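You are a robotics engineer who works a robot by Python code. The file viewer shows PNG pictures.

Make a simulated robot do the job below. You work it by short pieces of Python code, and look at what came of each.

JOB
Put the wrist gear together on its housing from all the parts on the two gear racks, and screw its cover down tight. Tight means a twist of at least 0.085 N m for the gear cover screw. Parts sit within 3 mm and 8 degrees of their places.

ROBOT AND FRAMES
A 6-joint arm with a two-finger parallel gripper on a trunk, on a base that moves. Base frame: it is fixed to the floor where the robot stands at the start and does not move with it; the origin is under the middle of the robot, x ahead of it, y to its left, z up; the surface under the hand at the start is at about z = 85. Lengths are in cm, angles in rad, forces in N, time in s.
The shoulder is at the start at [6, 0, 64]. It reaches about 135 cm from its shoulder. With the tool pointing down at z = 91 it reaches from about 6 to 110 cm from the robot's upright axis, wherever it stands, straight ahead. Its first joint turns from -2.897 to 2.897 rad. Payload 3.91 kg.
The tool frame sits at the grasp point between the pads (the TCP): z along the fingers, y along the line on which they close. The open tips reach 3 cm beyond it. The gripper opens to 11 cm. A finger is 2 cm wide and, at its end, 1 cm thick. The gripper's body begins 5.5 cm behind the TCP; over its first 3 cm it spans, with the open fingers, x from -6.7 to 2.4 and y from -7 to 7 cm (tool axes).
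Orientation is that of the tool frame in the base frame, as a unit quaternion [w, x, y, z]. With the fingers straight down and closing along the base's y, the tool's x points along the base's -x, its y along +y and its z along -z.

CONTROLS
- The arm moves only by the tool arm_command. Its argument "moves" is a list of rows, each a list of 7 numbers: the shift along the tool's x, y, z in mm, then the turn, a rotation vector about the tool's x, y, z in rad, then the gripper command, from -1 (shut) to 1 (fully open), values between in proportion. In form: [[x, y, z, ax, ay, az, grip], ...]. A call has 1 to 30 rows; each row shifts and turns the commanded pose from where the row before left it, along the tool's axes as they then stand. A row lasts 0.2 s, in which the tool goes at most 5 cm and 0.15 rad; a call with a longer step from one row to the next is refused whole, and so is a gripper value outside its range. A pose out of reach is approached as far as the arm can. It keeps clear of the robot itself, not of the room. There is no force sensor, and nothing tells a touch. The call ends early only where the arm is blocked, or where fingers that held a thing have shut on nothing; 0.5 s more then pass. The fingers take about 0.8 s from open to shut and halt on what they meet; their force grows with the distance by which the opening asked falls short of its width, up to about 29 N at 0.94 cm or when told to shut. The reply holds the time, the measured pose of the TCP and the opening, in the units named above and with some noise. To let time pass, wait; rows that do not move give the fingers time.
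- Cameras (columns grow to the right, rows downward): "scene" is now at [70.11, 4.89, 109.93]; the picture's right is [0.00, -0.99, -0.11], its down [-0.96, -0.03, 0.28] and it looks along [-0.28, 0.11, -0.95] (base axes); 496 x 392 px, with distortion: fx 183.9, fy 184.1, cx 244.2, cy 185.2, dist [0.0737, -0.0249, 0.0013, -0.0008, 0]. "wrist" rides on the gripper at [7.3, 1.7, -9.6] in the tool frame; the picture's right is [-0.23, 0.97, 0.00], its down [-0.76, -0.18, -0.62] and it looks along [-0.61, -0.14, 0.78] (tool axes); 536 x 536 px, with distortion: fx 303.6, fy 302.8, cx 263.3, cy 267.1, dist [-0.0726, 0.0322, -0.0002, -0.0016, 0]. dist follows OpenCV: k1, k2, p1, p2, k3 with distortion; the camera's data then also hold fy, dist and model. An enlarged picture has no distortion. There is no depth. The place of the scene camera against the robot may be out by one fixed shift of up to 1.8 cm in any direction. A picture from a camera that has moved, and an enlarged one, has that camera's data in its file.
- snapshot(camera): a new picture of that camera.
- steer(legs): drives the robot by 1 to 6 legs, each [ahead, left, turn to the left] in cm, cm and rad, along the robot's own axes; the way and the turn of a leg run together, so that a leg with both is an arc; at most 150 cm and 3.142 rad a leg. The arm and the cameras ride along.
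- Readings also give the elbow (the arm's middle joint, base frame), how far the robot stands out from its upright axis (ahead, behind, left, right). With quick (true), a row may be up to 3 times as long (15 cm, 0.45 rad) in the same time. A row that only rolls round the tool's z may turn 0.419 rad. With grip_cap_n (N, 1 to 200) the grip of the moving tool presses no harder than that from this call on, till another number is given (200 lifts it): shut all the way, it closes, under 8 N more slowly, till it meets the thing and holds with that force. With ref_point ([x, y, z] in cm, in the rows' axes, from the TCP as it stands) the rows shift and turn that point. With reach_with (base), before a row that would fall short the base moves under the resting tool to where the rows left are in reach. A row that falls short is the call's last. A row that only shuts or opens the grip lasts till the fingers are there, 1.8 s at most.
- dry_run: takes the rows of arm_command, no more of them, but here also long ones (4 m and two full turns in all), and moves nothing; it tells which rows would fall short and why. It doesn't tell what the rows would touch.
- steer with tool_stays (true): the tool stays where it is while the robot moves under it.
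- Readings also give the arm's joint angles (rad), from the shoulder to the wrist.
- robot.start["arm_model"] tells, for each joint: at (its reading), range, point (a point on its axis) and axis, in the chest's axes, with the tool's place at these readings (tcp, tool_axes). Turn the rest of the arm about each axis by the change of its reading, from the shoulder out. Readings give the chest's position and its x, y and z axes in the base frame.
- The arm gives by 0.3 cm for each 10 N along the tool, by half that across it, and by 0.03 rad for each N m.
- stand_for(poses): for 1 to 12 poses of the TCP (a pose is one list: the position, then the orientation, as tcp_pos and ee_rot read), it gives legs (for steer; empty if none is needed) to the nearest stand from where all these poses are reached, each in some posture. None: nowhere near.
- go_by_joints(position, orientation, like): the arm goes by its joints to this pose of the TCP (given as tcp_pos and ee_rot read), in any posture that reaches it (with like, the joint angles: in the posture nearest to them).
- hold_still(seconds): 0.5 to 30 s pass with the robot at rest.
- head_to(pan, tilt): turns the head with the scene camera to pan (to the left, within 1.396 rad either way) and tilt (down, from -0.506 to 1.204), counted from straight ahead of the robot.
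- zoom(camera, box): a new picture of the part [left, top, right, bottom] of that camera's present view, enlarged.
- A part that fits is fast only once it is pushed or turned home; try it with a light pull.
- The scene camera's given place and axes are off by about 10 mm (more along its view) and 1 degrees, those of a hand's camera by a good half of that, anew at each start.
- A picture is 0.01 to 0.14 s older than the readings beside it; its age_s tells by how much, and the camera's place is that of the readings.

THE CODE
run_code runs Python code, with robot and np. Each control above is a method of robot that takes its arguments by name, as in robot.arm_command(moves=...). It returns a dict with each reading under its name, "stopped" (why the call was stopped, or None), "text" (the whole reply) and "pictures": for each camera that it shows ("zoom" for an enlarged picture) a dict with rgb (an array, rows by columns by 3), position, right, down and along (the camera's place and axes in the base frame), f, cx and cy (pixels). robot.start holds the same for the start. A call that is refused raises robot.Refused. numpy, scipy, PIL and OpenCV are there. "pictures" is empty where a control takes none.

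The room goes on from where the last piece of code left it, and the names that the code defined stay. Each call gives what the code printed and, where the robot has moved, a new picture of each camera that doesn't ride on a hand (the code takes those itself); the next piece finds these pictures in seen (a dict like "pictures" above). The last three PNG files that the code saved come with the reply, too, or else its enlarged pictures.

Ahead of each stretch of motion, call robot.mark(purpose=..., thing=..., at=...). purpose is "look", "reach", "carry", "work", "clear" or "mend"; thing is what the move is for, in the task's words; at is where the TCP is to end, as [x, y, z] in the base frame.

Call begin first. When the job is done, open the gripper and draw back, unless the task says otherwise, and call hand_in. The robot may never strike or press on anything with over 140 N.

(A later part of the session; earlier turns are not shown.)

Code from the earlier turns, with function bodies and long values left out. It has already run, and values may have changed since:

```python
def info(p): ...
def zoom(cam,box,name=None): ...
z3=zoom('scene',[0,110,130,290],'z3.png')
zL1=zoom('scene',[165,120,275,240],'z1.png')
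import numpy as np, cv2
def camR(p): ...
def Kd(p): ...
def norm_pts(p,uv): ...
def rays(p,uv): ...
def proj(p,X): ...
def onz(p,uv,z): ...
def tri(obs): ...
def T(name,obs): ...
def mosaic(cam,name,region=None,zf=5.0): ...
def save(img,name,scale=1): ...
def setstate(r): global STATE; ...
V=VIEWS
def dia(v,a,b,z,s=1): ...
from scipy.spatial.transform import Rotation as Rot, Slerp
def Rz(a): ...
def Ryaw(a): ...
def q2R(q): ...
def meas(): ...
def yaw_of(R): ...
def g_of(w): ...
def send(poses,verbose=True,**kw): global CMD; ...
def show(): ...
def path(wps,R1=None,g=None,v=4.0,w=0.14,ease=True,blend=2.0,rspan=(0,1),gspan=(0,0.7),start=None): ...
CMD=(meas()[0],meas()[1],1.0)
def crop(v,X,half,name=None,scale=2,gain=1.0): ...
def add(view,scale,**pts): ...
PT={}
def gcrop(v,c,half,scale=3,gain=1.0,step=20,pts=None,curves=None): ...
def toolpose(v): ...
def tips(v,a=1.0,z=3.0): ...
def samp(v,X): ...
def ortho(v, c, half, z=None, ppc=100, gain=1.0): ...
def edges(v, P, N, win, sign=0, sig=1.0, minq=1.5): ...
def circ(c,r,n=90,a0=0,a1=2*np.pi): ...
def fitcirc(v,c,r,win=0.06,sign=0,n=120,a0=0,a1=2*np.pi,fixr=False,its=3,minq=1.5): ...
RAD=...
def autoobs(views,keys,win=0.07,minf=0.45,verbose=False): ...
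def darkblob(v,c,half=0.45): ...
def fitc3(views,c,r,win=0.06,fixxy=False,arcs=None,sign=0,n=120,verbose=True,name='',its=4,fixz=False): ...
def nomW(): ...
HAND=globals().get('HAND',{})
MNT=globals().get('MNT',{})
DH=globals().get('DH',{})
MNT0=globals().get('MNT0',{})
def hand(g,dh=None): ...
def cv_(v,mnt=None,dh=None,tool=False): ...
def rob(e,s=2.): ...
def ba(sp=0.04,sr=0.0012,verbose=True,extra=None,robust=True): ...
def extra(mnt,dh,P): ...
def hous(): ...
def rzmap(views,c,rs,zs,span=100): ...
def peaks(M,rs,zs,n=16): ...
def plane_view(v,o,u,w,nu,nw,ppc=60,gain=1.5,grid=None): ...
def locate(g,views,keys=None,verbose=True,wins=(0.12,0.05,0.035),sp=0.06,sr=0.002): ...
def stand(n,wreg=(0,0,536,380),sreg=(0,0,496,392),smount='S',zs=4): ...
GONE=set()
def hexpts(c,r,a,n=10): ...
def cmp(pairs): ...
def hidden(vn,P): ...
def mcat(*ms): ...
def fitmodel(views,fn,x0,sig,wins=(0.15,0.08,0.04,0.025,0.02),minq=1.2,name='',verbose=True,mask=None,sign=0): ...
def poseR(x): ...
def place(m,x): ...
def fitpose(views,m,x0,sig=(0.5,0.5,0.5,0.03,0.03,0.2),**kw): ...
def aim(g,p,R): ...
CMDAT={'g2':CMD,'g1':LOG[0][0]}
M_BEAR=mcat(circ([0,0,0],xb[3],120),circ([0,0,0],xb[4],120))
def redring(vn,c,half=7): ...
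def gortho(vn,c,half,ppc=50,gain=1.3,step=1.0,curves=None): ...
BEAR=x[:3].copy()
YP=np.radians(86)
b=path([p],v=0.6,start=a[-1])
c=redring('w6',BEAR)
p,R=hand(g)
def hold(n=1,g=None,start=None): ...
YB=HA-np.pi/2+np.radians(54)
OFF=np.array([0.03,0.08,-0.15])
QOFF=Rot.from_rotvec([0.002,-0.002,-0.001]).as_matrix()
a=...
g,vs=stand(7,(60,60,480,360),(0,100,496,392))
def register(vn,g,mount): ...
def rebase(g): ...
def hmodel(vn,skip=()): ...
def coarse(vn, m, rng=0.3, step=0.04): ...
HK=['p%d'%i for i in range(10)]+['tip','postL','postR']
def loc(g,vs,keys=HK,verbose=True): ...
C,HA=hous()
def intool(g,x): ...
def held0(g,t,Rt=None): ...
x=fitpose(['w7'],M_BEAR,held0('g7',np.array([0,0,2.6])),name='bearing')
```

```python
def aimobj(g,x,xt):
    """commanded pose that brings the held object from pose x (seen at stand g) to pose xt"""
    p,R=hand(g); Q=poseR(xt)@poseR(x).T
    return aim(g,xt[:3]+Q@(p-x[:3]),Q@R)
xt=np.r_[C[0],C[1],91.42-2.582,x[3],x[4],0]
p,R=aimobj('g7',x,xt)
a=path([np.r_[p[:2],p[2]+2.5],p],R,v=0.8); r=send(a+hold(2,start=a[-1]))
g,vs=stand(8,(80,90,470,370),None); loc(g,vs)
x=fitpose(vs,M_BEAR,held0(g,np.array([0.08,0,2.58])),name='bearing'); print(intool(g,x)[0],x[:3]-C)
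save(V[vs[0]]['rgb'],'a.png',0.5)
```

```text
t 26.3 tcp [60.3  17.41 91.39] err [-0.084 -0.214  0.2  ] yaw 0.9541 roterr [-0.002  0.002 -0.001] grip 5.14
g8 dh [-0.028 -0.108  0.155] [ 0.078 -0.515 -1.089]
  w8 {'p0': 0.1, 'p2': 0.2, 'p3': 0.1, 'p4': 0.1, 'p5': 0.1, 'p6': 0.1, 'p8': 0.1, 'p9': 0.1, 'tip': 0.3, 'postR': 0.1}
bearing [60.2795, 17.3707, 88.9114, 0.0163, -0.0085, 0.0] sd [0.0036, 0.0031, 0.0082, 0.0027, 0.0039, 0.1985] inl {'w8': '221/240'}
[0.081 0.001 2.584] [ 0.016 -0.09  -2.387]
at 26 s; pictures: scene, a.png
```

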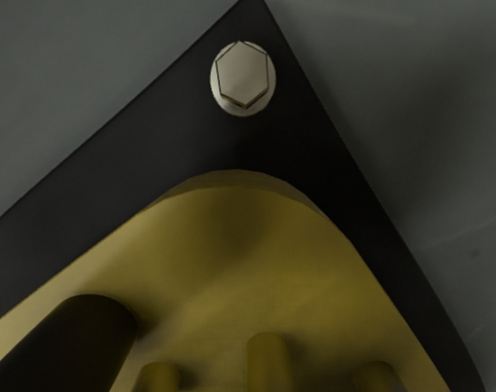

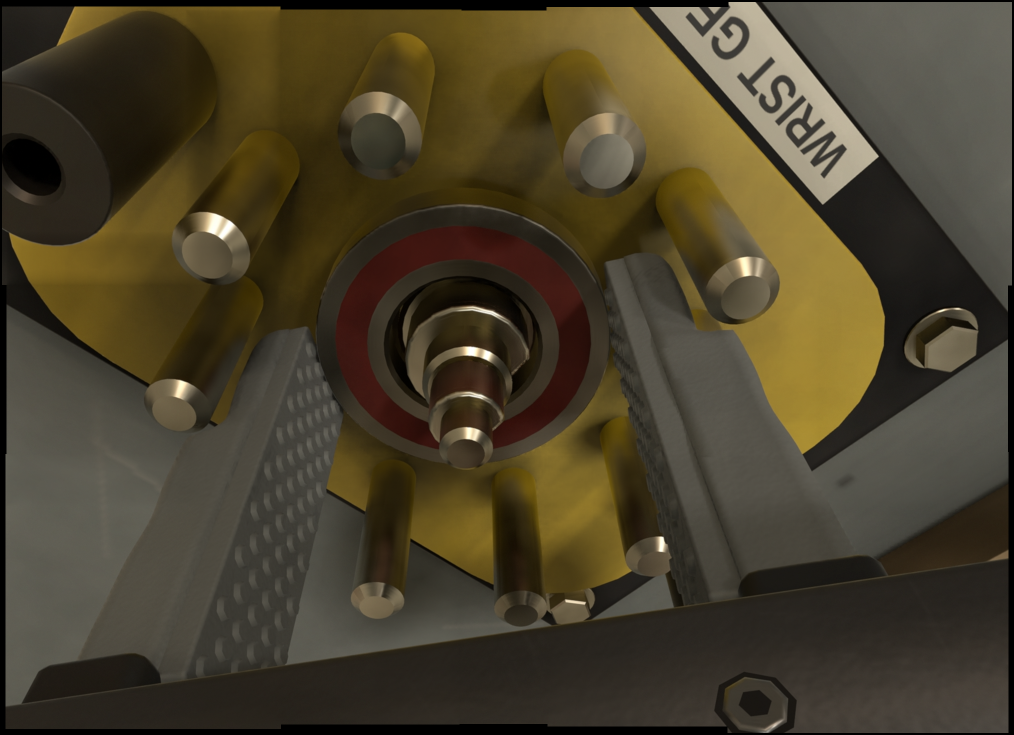

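```python
p=CMD[0]+[-0.015,0.09,-0.06]
r=send([(p,CMD[1],CMD[2])]*2)
g,vs=stand(9,(80,90,470,370),None); loc(g,vs)
x=fitpose(vs,M_BEAR,held0(g,np.array([0.08,0,2.58])),name='bearing'); print(intool(g,x)[0],x[:3]-C, hand(g)[0])
```

```text
t 26.8 tcp [60.3  17.43 91.37] err [-0.069 -0.284  0.24 ] yaw 0.9541 roterr [ 0.002 -0.001 -0.001] grip 5.14
g9 dh [-0.014 -0.19   0.202] [ 1.107 -0.279 -1.258]
  w9 {'p0': 0.1, 'p2': 0.2, 'p3': 0.2, 'p4': 0.0, 'p5': 0.1, 'p6': 0.1, 'p8': 0.1, 'p9': 0.1, 'tip': 0.3, 'postR': 0.1}
bearing [60.2766, 17.3808, 88.8999, 0.0179, -0.0082, 0.0001] sd [0.0036, 0.0031, 0.0084, 0.0027, 0.0042, 0.1983] inl {'w9': '217/240'}
[0.082 0.002 2.582] [ 0.013 -0.08  -2.398] [60.325 17.444 91.482]
at 27 s; pictures: scene, 436_zoom.png, 437_zoom.png, 438_zoom.png
```

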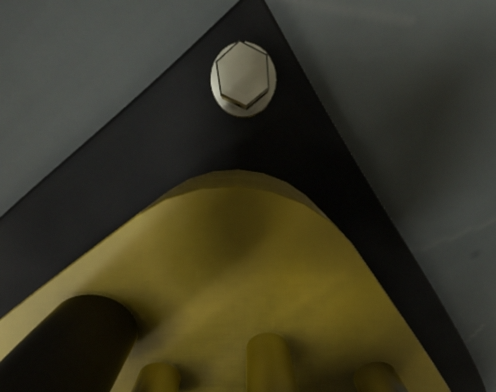

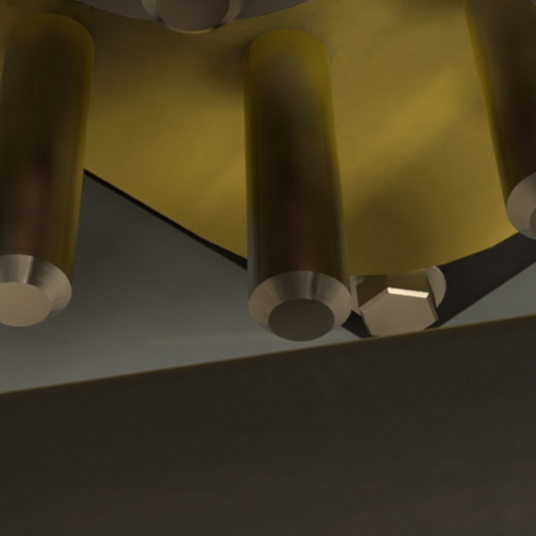

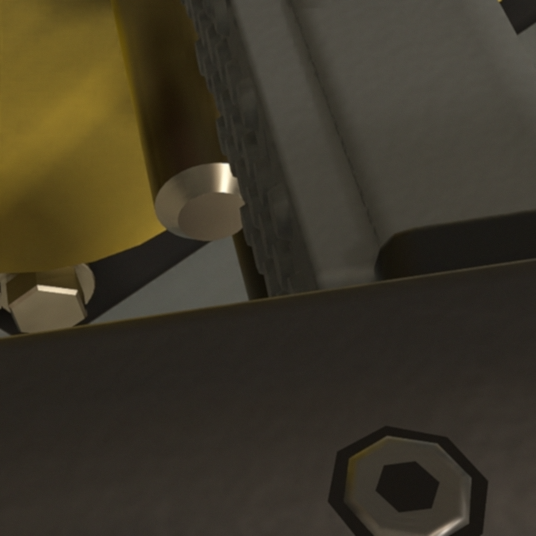

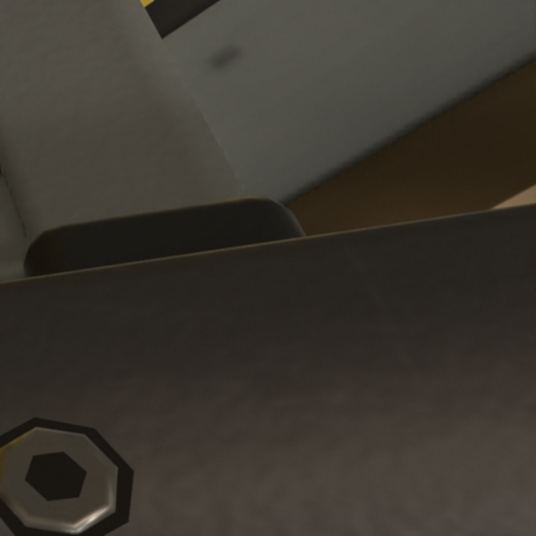

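```python
r=setstate(robot.hold_still(seconds=0.6)); show()
g,vs=stand(10,(80,90,470,370),None); loc(g,vs)
x=fitpose(vs,M_BEAR,held0(g,np.array([0.08,0,2.58])),name='bearing'); print(intool(g,x)[0],x[:3]-C, hand(g)[0])
save(gcrop(cv_(vs[0]),x[:3],330,1.2,1.4,100),'a.png')
```

```text
t 27.4 tcp [60.26 17.52 91.37] err [-0.109 -0.194  0.24 ] yaw 0.9541 roterr [ 0.002 -0.001 -0.001] grip 5.14
g10 dh [ 0.005 -0.138  0.143] [ 1.755  0.05  -0.981]
  w10 {'p0': 0.2, 'p2': 0.3, 'p3': 0.2, 'p4': 0.1, 'p5': 0.1, 'p6': 0.1, 'p8': 0.1, 'p9': 0.2, 'tip': 1.6, 'postR': 0.1}
bearing [60.2934, 17.4298, 88.8421, 0.039, -0.0189, 0.0001] sd [0.0035, 0.003, 0.0081, 0.0043, 0.0078, 0.1922] inl {'w10': '220/240'}
[0.087 0.001 2.581] [ 0.03  -0.031 -2.456] [60.345 17.496 91.423]
at 27 s; pictures: scene, a.png
```

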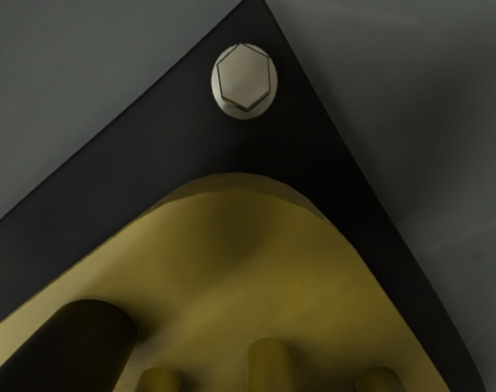

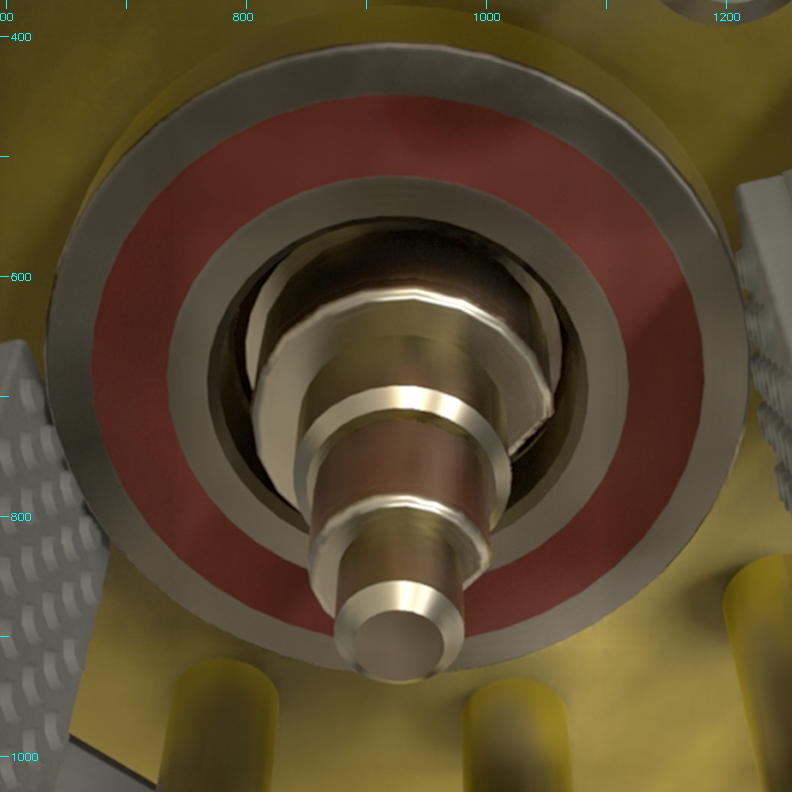

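```python
robot.mark(purpose='clear',thing='bearing',at=[C[0],C[1],91.4])
p=CMD[0]+[-0.03,0.01,0.05]
r=send([(p,CMD[1],g_of(5.42))]*5)
g,vs=stand(11,(80,90,470,370),None); loc(g,vs)
c=redring(vs[0],[C[0],C[1],88.31],3)
for z in [88.31,88.6,88.84]:
    c=redring(vs[0],[C[0],C[1],z],3); print(z,c[:2]-C[:2])
save(gcrop(cv_(vs[0]),x[:3],400,1.0,1.4,100),'a.png')
```

```text
t 28.6 tcp [60.26 17.43 91.26] err [-0.079 -0.294  0.08 ] yaw 0.9631 roterr [-0.001  0.005  0.008] grip 5.72
g11 dh [-0.163 -0.071  0.107] [0.877 3.39  5.492]
  w11 {'p0': 0.0, 'p2': 0.3, 'p3': 0.1, 'p4': 0.0, 'p5': 0.1, 'p6': 0.1, 'p8': 0.1, 'p9': 0.2, 'tip': 0.5}
88.31 [ 0.017 -0.017]
88.6 [-0.083 -0.083]
88.84 [-0.15 -0.15]
at 29 s; pictures: scene, a.png
```

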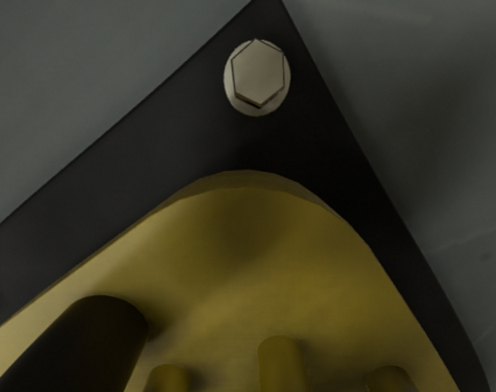

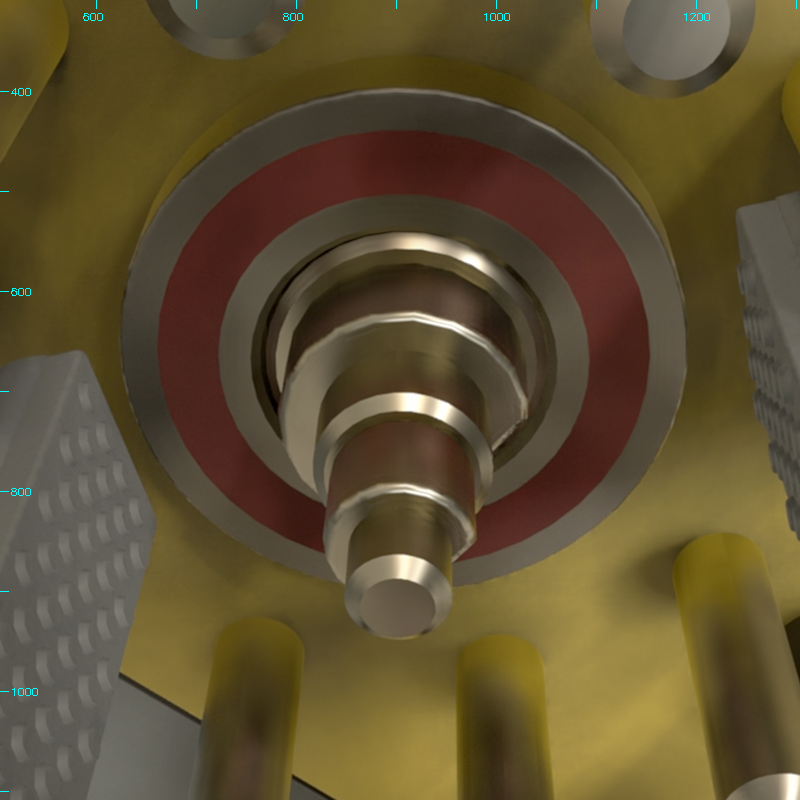

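```python
x=fitpose(vs,M_BEAR,np.r_[C[:2],88.31,0,0,0],name='bearing'); print(x[:3]-C)
# approximate calibration for the early scene zooms
def oldview(p,name):
    R=camR(p); Rn=Rot.from_rotvec(MNT0['SM'][3:]).as_matrix(); 
    v=cv_('sM'); Rr=camR(V['sM']); dR=Rr.T@camR(v); sh=np.array([0.04,1.25,0.3]); dt=Rr.T@(v['position']-V['sM']['position']-sh)
    R2=R@dR; o=dict(p); o.update(position=p['position']+sh+R@dt,right=R2[:,0],down=R2[:,1],along=R2[:,2]); return o
oL=oldview(zL1,'zL1'); o3=oldview(z3,'z3')
for n,uv,z in [('blue',(130,107),88.5),('camFar',(217,102),87.9),('spacer',(312,114),87.8),('camNear',(204,245),87.9),('orange',(287,280),88.5)]: print(n,onz(oL,uv,z))
save(np.hstack([ortho(oL,[61,45,87.9],13,ppc=35,gain=1.3),ortho(o3,[61,45,87.9],13,ppc=35,gain=1.3)]),'a.png')
```

```text
bearing [60.2807, 17.4463, 88.2942, 0.0006, -0.0004, -0.0] sd [0.0037, 0.003, 0.0085, 0.0022, 0.0022, 0.2] inl {'w11': '219/240'}
[ 0.017 -0.014 -3.004]
blue [[66.032 56.844 88.5  ]]
camFar [[66.999 46.669 87.9  ]]
spacer [[66.859 38.058 87.8  ]]
camNear [[56.455 49.233 87.9  ]]
orange [[56.505 39.765 88.5  ]]
at 29 s; pictures: a.png
```

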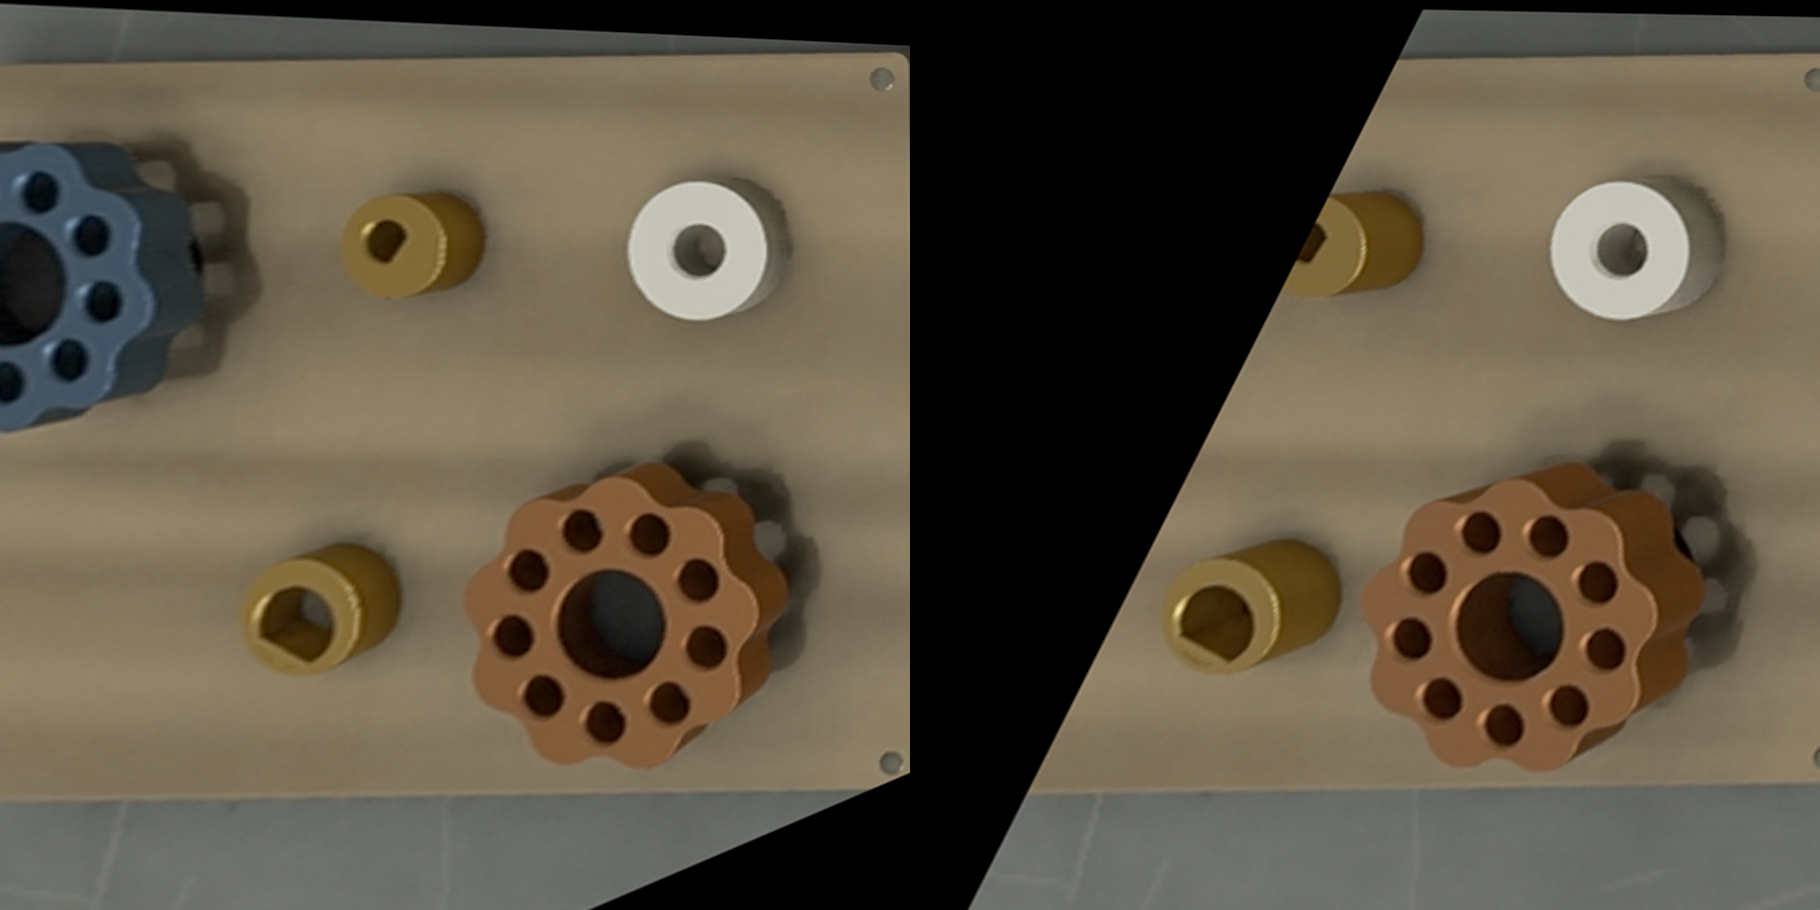

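```python
CAM1=np.array([56.45,49.2,87.9])
robot.mark(purpose='reach',thing='lower cam (large D hole)',at=[CAM1[0],CAM1[1],90.3])
p0=CMD[0]
a=path([[p0[0],p0[1],97.5],np.r_[CAM1[:2],98.5]+OFF],QOFF@Ryaw(np.radians(35)),g_of(4.6),v=3.0,blend=2.0,rspan=(0.25,0.95),gspan=(0,0.02))
r=send(a+hold(3,start=a[-1]))
g,vs=stand(12); save(V['w12']['rgb'],'a.png',0.5); save(V['s12']['rgb'],'b.png',0.5)
```

```text
t 32.7 tcp [56.37 49.27 98.25] err [-0.11 -0.01 -0.1 ] yaw 0.6113 roterr [-0.003  0.006  0.001] grip 4.56
at 33 s; pictures: scene, a.png, b.png
```

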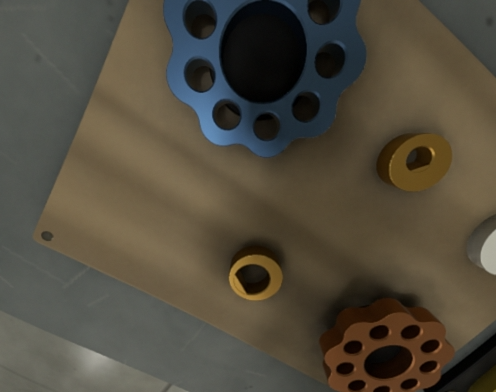

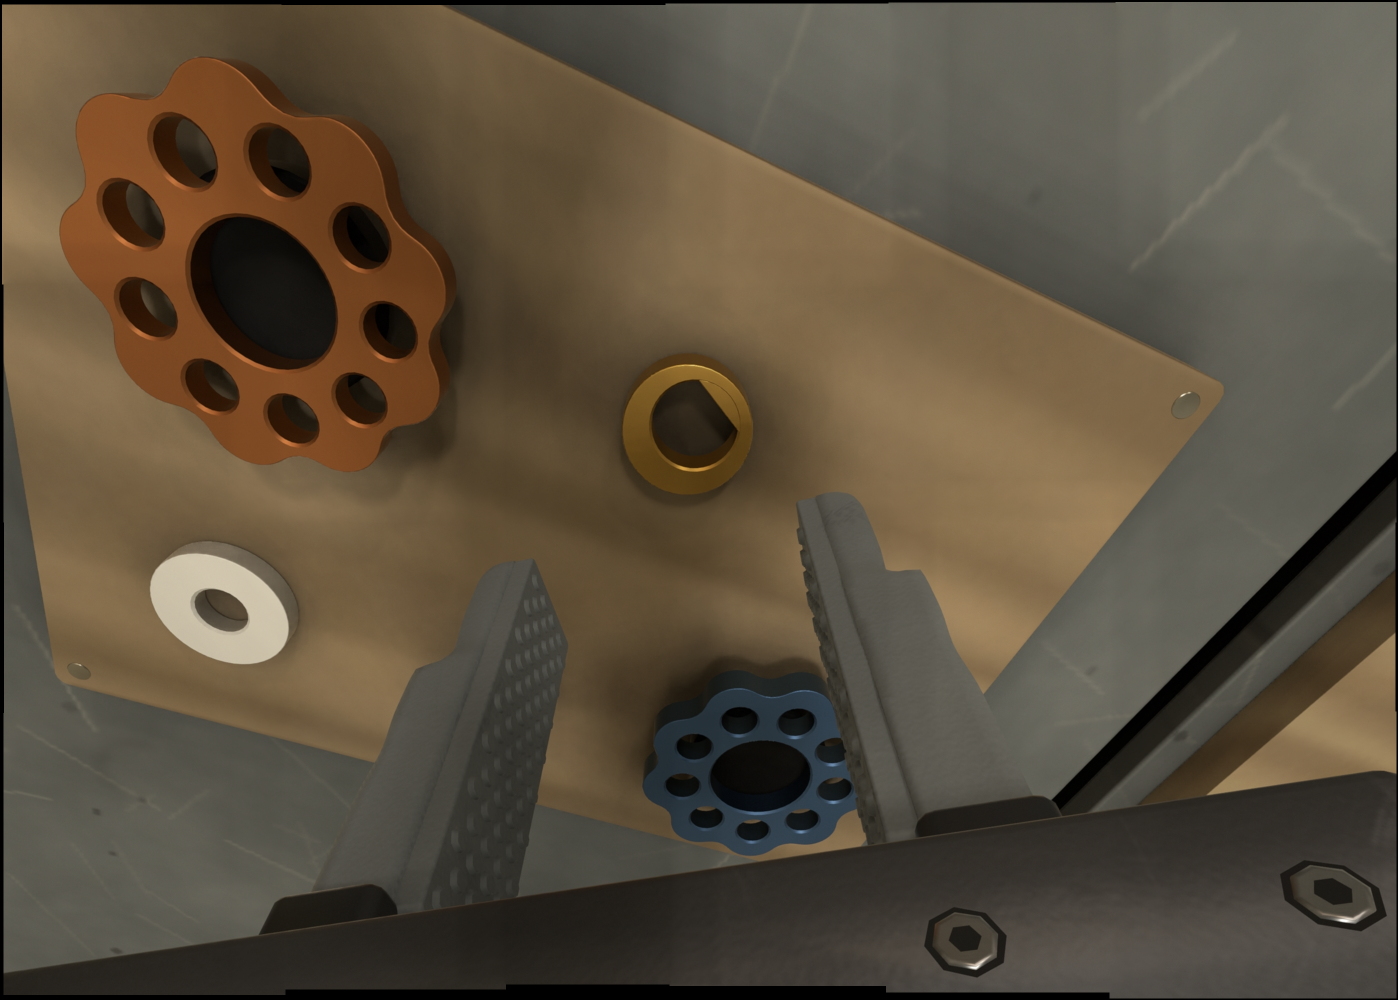

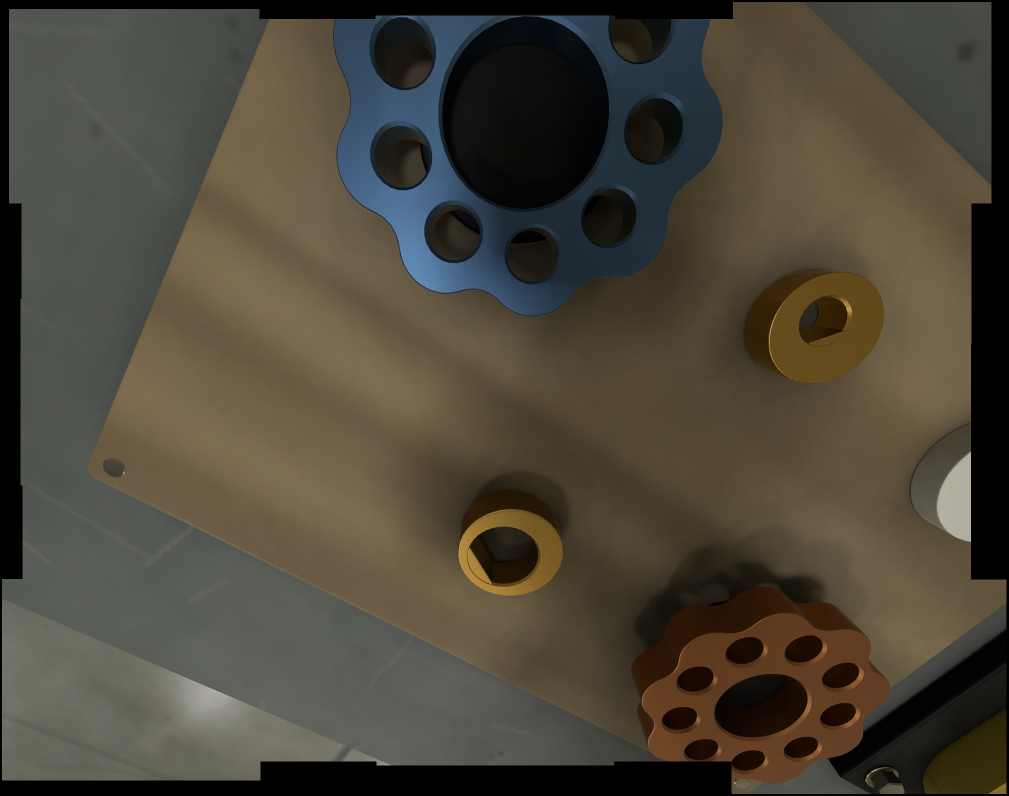

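```python
def T2(n,a,b,vs=('w12','s12'),s=0.5):
    X,e=tri([(cv_(vs[0]),np.array(a)/s),(cv_(vs[1]),np.array(b)/s)]); print(n,X,np.round(e,3)); return X
c1=T2('cam1',(687,431),(510,555)); co=T2('orange',(265,296),(761,707)); cb=T2('blue',(760,777),(524,120)); rs_=T2('rack screw',(1185,405),(114,467))
print(onz(cv_('w12'),np.array((79,670))*2,PT['rLF'][2]),PT['rLF'])
for n,c in [('cam1',c1),('orange',co),('blue',cb)]:
    pass
save(np.hstack([gortho(vn,c1,2.2,150,1.5,0.5) for vn in vs]),'a.png')
save(np.hstack([gortho(vn,co,4.6,80,1.5) for vn in vs]),'b.png')
save(np.hstack([gortho(vn,cb,4.6,80,1.5) for vn in vs]),'c.png')
```

```text
cam1 [56.348 49.422 88.063] [0.001 0.001]
orange [56.756 39.543 89.015] [0.023 0.023]
blue [66.062 56.042 89.074] [0.009 0.009]
rack screw [51.138 61.525 87.059] [0.007 0.007]
[[71.945 33.44  86.946]] [71.668 33.306 86.946]
at 33 s; pictures: a.png, b.png, c.png
```

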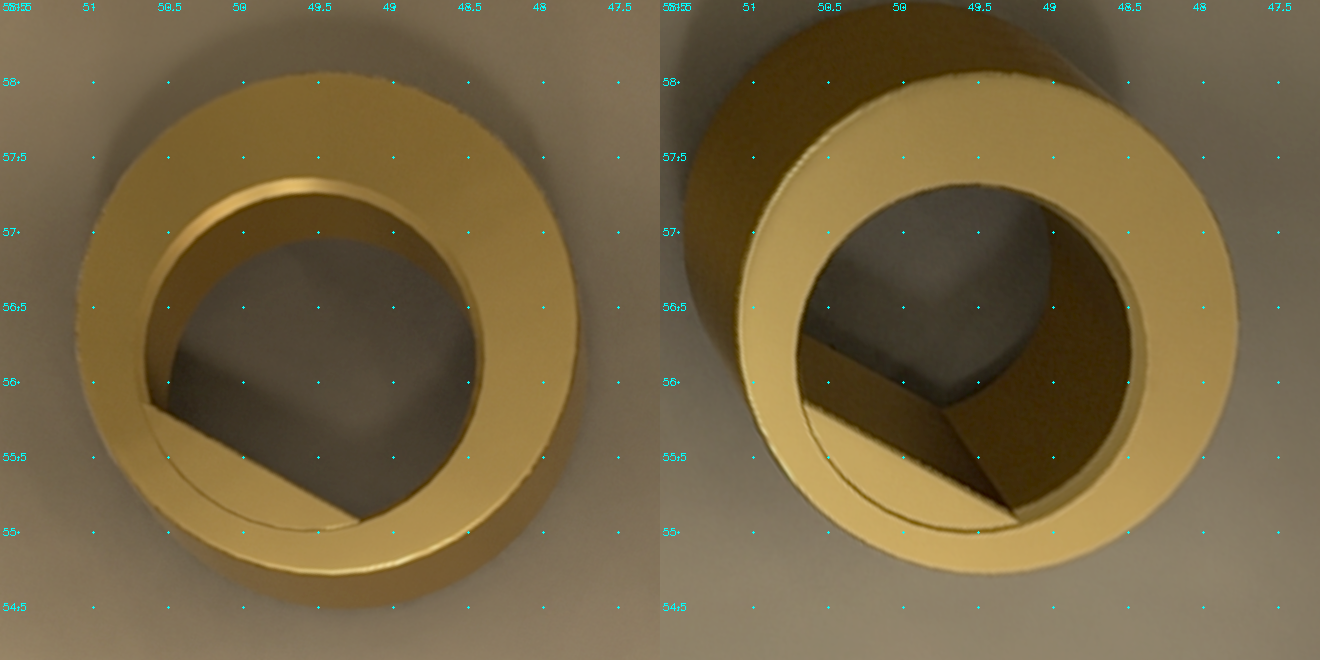

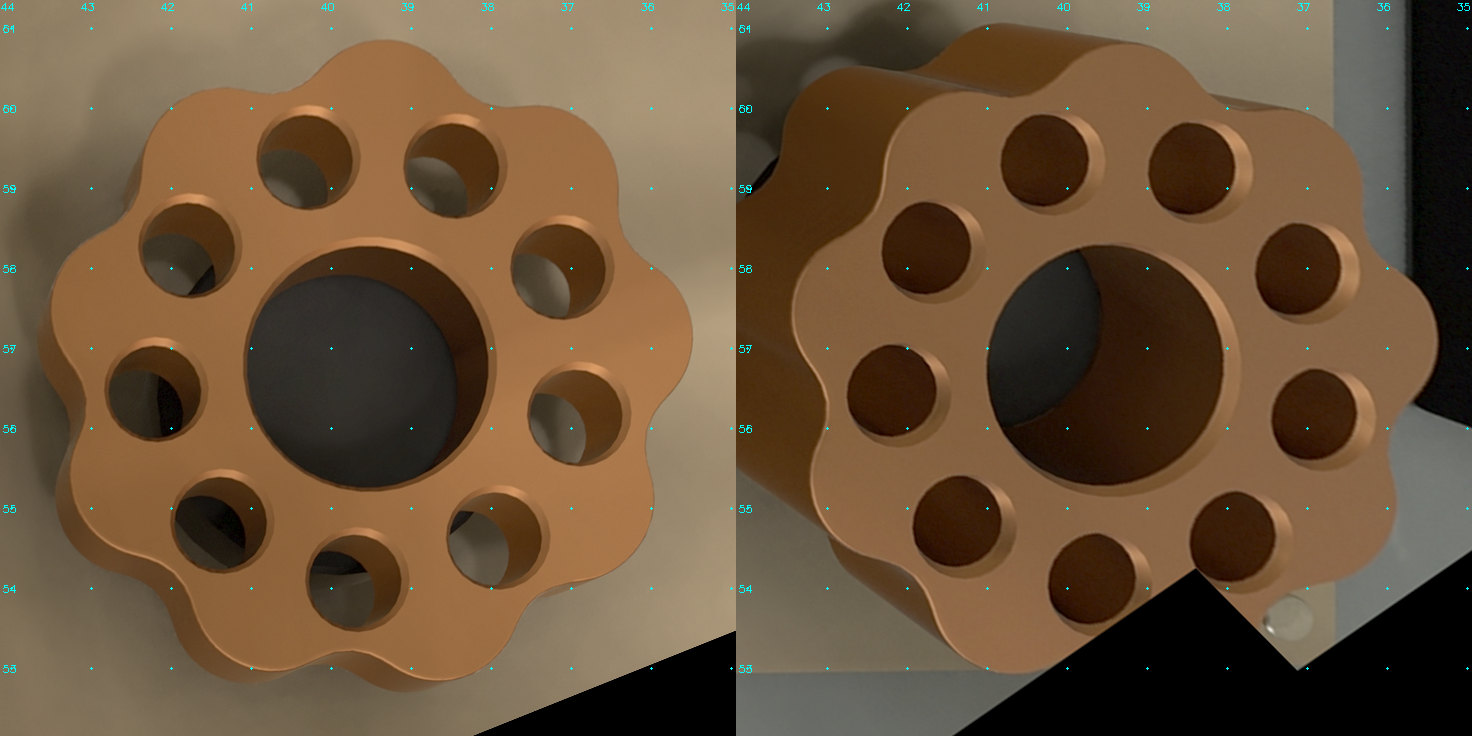

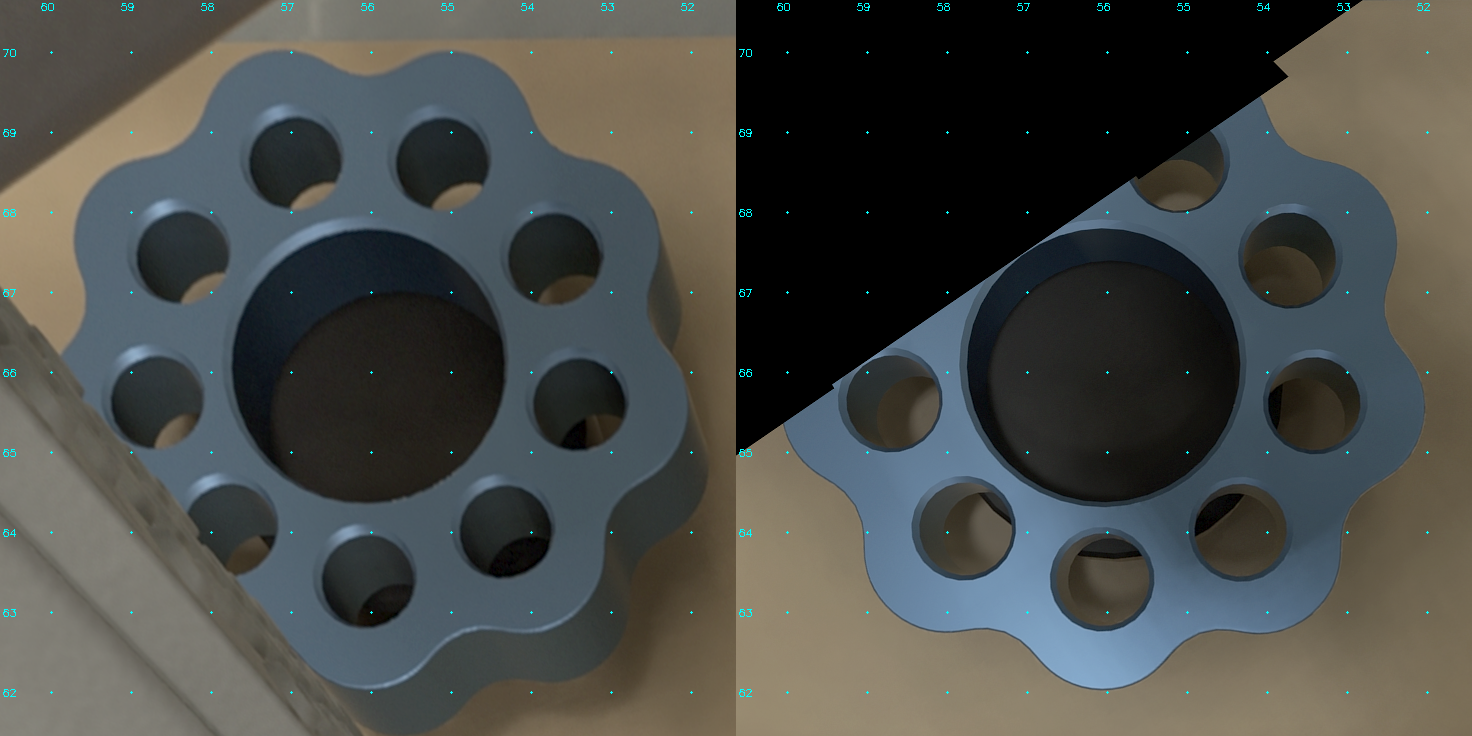

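```python
def line(p0,p1,nrm,n=30):
    t=np.linspace(0,1,n)[:,None]; return np.array(p0,float)*(1-t)+np.array(p1,float)*t,np.tile(np.array(nrm,float),(n,1))
def facing(vn,x):
    o=poseR(x).T@(cv_(vn)['position']-x[:3]); return np.arctan2(o[1],o[0])
def cam_model(x,vn,e,Ro,Rh,d):
    a=facing(vn,x); h=np.sqrt(Rh**2-d**2)*0.85
    return place(mcat(circ([e,0,0],Ro,100),circ([0,0,0],Rh,70),line([d,-h,0],[d,h,0],[1,0,0],40)),x)
x0=np.r_[56.17,49.54,88.06,0,0,np.radians(151),-0.25,1.67,1.17,0.77]
xc=fitmodel(vs,lambda x,vn:cam_model(x[:6],vn,*x[6:]),x0,[.5,.5,.5,.002,.002,.2,.1,.1,.1,.1],wins=(0.05,0.035,0.025,0.02),name='cam1'); print(np.degrees(xc[5]))
P_CAM1=xc[6:].copy(); X_CAM1=xc[:6].copy()
oc=xc[:3]+poseR(xc)@[xc[6],0,0]
rs=np.arange(1.4,1.9,0.005); zs=np.arange(86.5,88.5,0.01); peaks(rzmap(vs,oc,rs,zs,70),rs,zs,4)
rs=np.arange(0.9,1.3,0.005); peaks(rzmap(vs,xc,rs,zs,180),rs,zs,4)
# shaft flat
zc=C[2]-2.99; zd=C[2]-2.05
save(np.hstack([gortho(vn,[C[0],C[1],z],1.5,130,1.4,0.5) for vn,z in [('w1',zc),('s1',zc),('w11',zd),('s7',zd)]]),'a.png')
save(np.hstack([gcrop(cv_(vn),xc[:3],170,2.5,1.4,curves=[cam_model(xc[:6],vn,*xc[6:])[0]]) for vn in vs]),'b.png')
```

```text
cam1 [56.1734, 49.5632, 88.0687, -0.0001, -0.0008, 2.6374, -0.2512, 1.6653, 1.1791, 0.7992] sd [0.0018, 0.0017, 0.002, 0.0014, 0.0013, 0.0034, 0.0024, 0.0012, 0.0015, 0.0024] inl {'w12': '168/210', 's12': '182/210'}
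151.11424651575322
r 1.570 z 87.630 s 0.064
r 1.585 z 87.700 s 0.068
r 1.675 z 88.080 s 0.284
r 1.690 z 87.140 s 0.071
r 1.010 z 88.250 s 0.061
r 1.050 z 88.200 s 0.062
r 1.110 z 88.010 s 0.167
r 1.170 z 88.090 s 0.195
at 33 s; pictures: a.png, b.png
```

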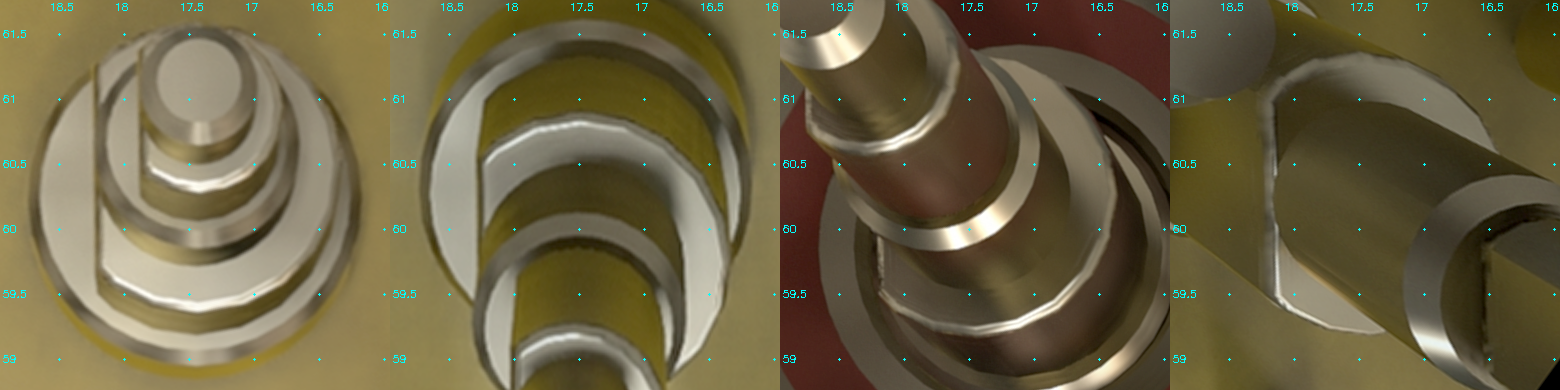

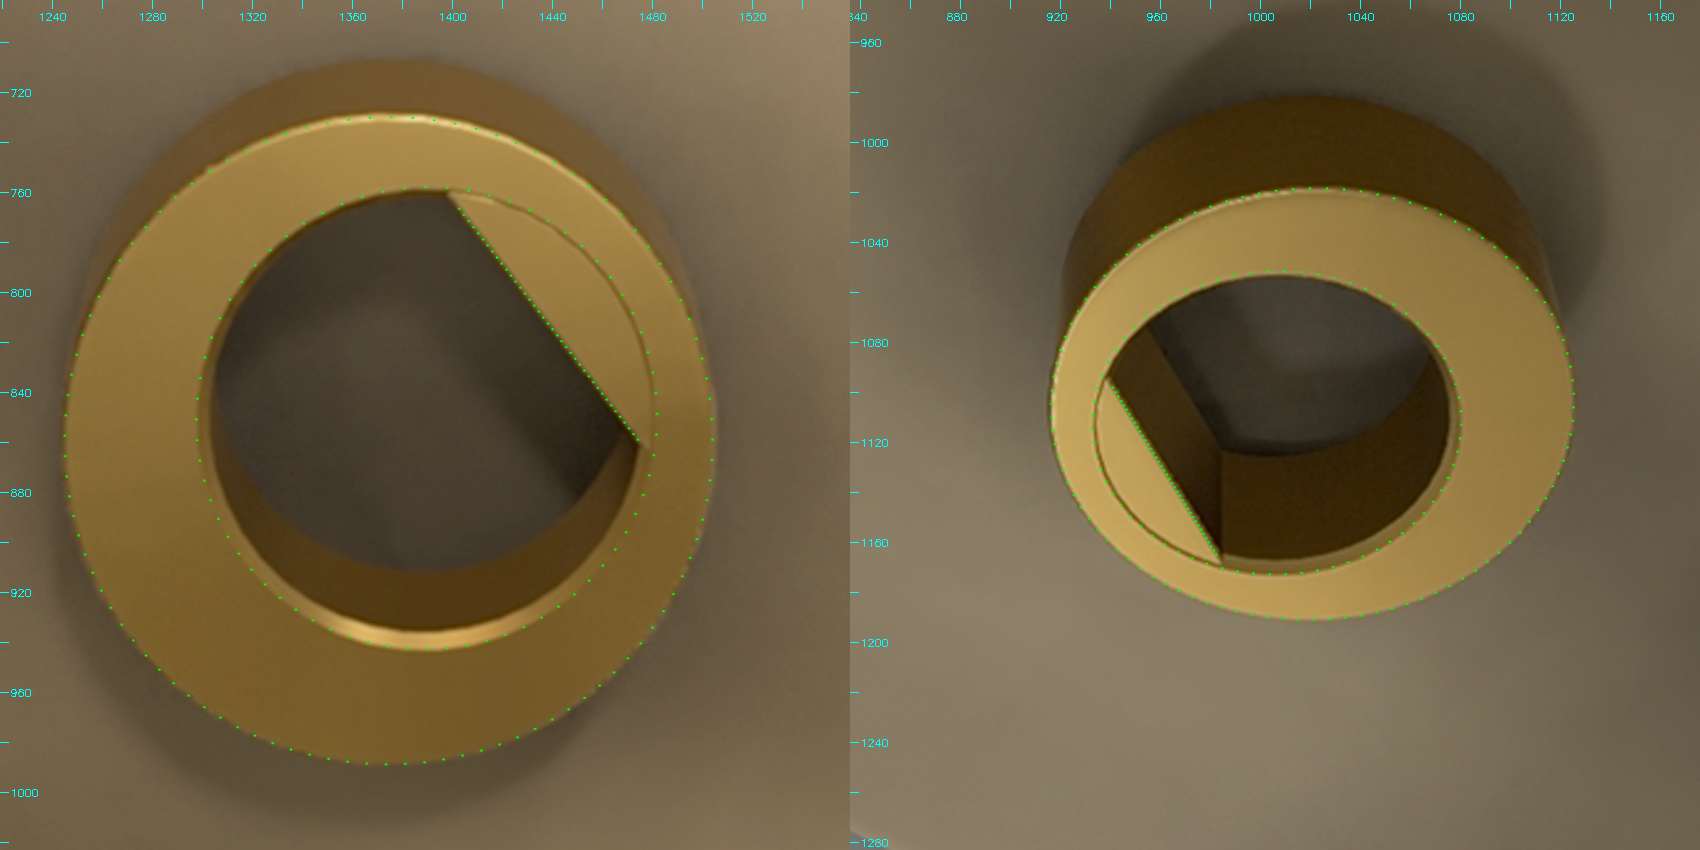

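```python
def flat_model(x,vn):
    R=Rz(x[0]); P,N=line([x[1],-0.6,0],[x[1],0.6,0],[1,0,0],50); return P@R.T+[C[0],C[1],zc if vn in('w1','s1') else zd],N@R.T
for vn,d in [('w1',0.765),('s1',0.765),('s7',0.77)]:
    x=fitmodel([vn],flat_model,[HA,d],[.2,.1],wins=(0.025,0.02,0.015),name='flat'); print(np.degrees(x[0]))
YP=np.radians(35)
robot.mark(purpose='reach',thing='lower cam (large D hole)',at=[oc[0],oc[1],90.3])
p,R=aim('g12',[oc[0],oc[1],oc[2]-0.70+3.02],Ryaw(YP))
a=path([p+[0,0,1.2]],R,v=2.0,ease=False); b=path([p],v=0.6,start=a[-1],ease=False)
r=send(a+b+hold(2,start=b[-1]))
g,vs=stand(13,(170,140,390,320),None)
def fitcam(vs,x0,PP,rng=0.3,tilt=0.02,name='cam'):
    x0=np.array(x0,float); x0[:3]+=coarse(vs[0],cam_model(x0,vs[0],*PP),rng,0.03)
    return fitmodel(vs,lambda x,vn:cam_model(x,vn,*PP),x0,[.5,.5,.5,tilt,tilt,.2],wins=(0.06,0.04,0.025,0.02),name=name)
x=fitcam(vs,X_CAM1,P_CAM1,tilt=0.003); p,R=hand(g); print('outer centre in tool',R.T@(x[:3]+poseR(x)@[P_CAM1[0],0,0]-p))
save(gcrop(cv_(vs[0]),x[:3],400,1.0,1.4,100,curves=[cam_model(x,vs[0],*P_CAM1)[0]]),'a.png')
```

```text
flat [1.5769, 0.7754] sd [0.0042, 0.0015] inl {'w1': '50/50'}
90.35171244194636
flat [1.6025, 0.7764] sd [0.0115, 0.0025] inl {'s1': '24/50'}
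91.81581831169291
flat [1.5813, 0.7651] sd [0.0108, 0.0031] inl {'s7': '34/50'}
90.6001533577116
t 34.4 tcp [56.23 49.37 90.07] err [-0.193 -0.152 -0.169] yaw 0.6113 roterr [-0.003  0.006  0.001] grip 4.56
cam [56.2072, 49.5834, 88.0701, -0.0012, -0.0003, 2.64] sd [0.0068, 0.0029, 0.0127, 0.0023, 0.0024, 0.0042] inl {'w13': '173/210'}
outer centre in tool [-0.04  -0.003  2.319]
at 34 s; pictures: scene, a.png
```

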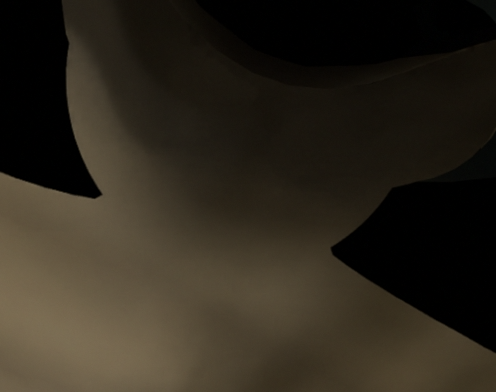

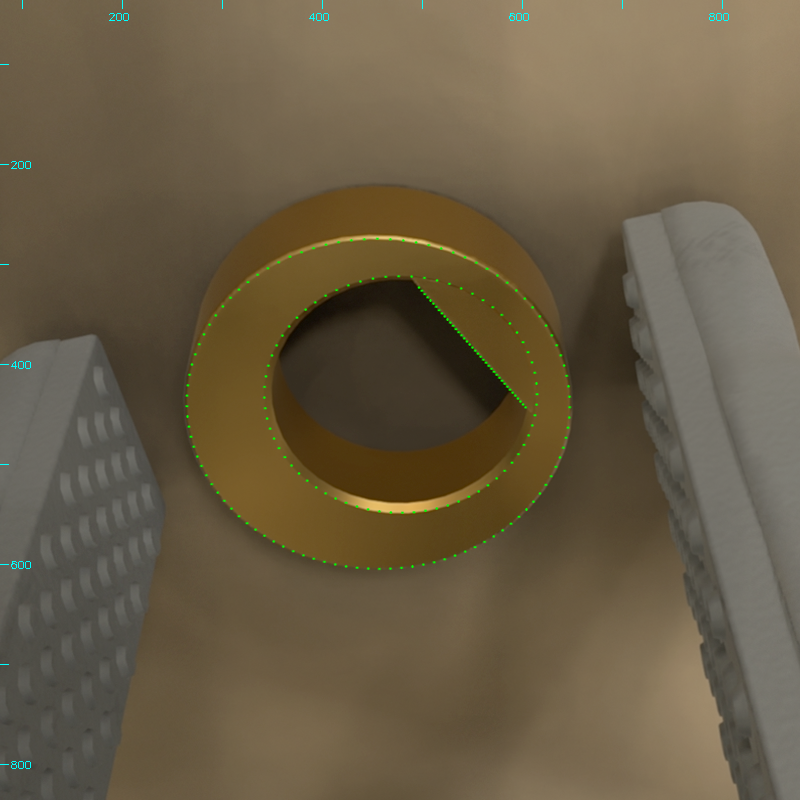

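```python
FLAT=HA
def pose_for(t,Rt,xt):
    """true hand pose that puts an object held at (t,Rt) to pose xt"""
    R=poseR(xt)@Rt.T; return xt[:3]-R@t,R
T_OBJ=intool(g,x)
r=send(hold(1,-1.),grip_cap_n=25)
robot.mark(purpose='carry',thing='lower cam (large D hole)',at=[C[0],C[1],91.6])
p,R=pose_for(*T_OBJ,np.r_[C[0],C[1]+0.05,90.45+0.95,0,0,FLAT]); p=p+OFF; R=QOFF@R; print(p,np.degrees(yaw_of(R)))
p0=CMD[0]
a=path([[p0[0],p0[1],97.5],[p[0],p[1],97.5],p],R,v=3.0,blend=2.0,rspan=(0.2,0.8))
r=send(a+hold(4,start=a[-1]))
g,vs=stand(14,(60,60,480,370),(0,100,496,392)); loc(g,vs)
x=fitcam(vs[:1],held0(g,*T_OBJ),P_CAM1); print(intool(g,x)[0],x[:3]-C,np.degrees(x[5]-FLAT))
save(gcrop(cv_(vs[0]),x[:3],700,0.7,1.4,100,curves=[cam_model(x,vs[0],*P_CAM1)[0]]),'a.png')
```

```text
t 35.9 tcp [56.26 49.35 90.09] err [-0.163 -0.172 -0.149] yaw 0.6093 roterr [-0.002  0.002 -0.001] grip 3.29
[60.26  17.357 93.569] -25.527208757556625
t 40.5 tcp [60.16 17.25 93.56] err [-0.1   -0.107 -0.009] yaw -0.4478 roterr [-0.003  0.003 -0.002] grip 3.29
g14 dh [-0.075 -0.062  0.05 ] [ 0.039  1.87  -0.682]
  w14 {'p0': 0.3, 'p1': 0.0, 'p2': 0.1, 'p3': 0.1, 'p4': 0.2, 'p6': 0.5, 'p7': 0.5, 'p9': 0.2, 'tip': 0.3, 'postL': 0.8}
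  s14 {'p7': 0.9}
cam [60.1629, 17.47, 91.4428, -0.0001, 0.011, 1.5793] sd [0.0094, 0.0078, 0.0221, 0.004, 0.0044, 0.0041] inl {'w14': '155/189'}
[0.1   0.233 2.326] [-0.101  0.01   0.145] -0.30718627812909893
at 41 s; pictures: scene, a.png
```

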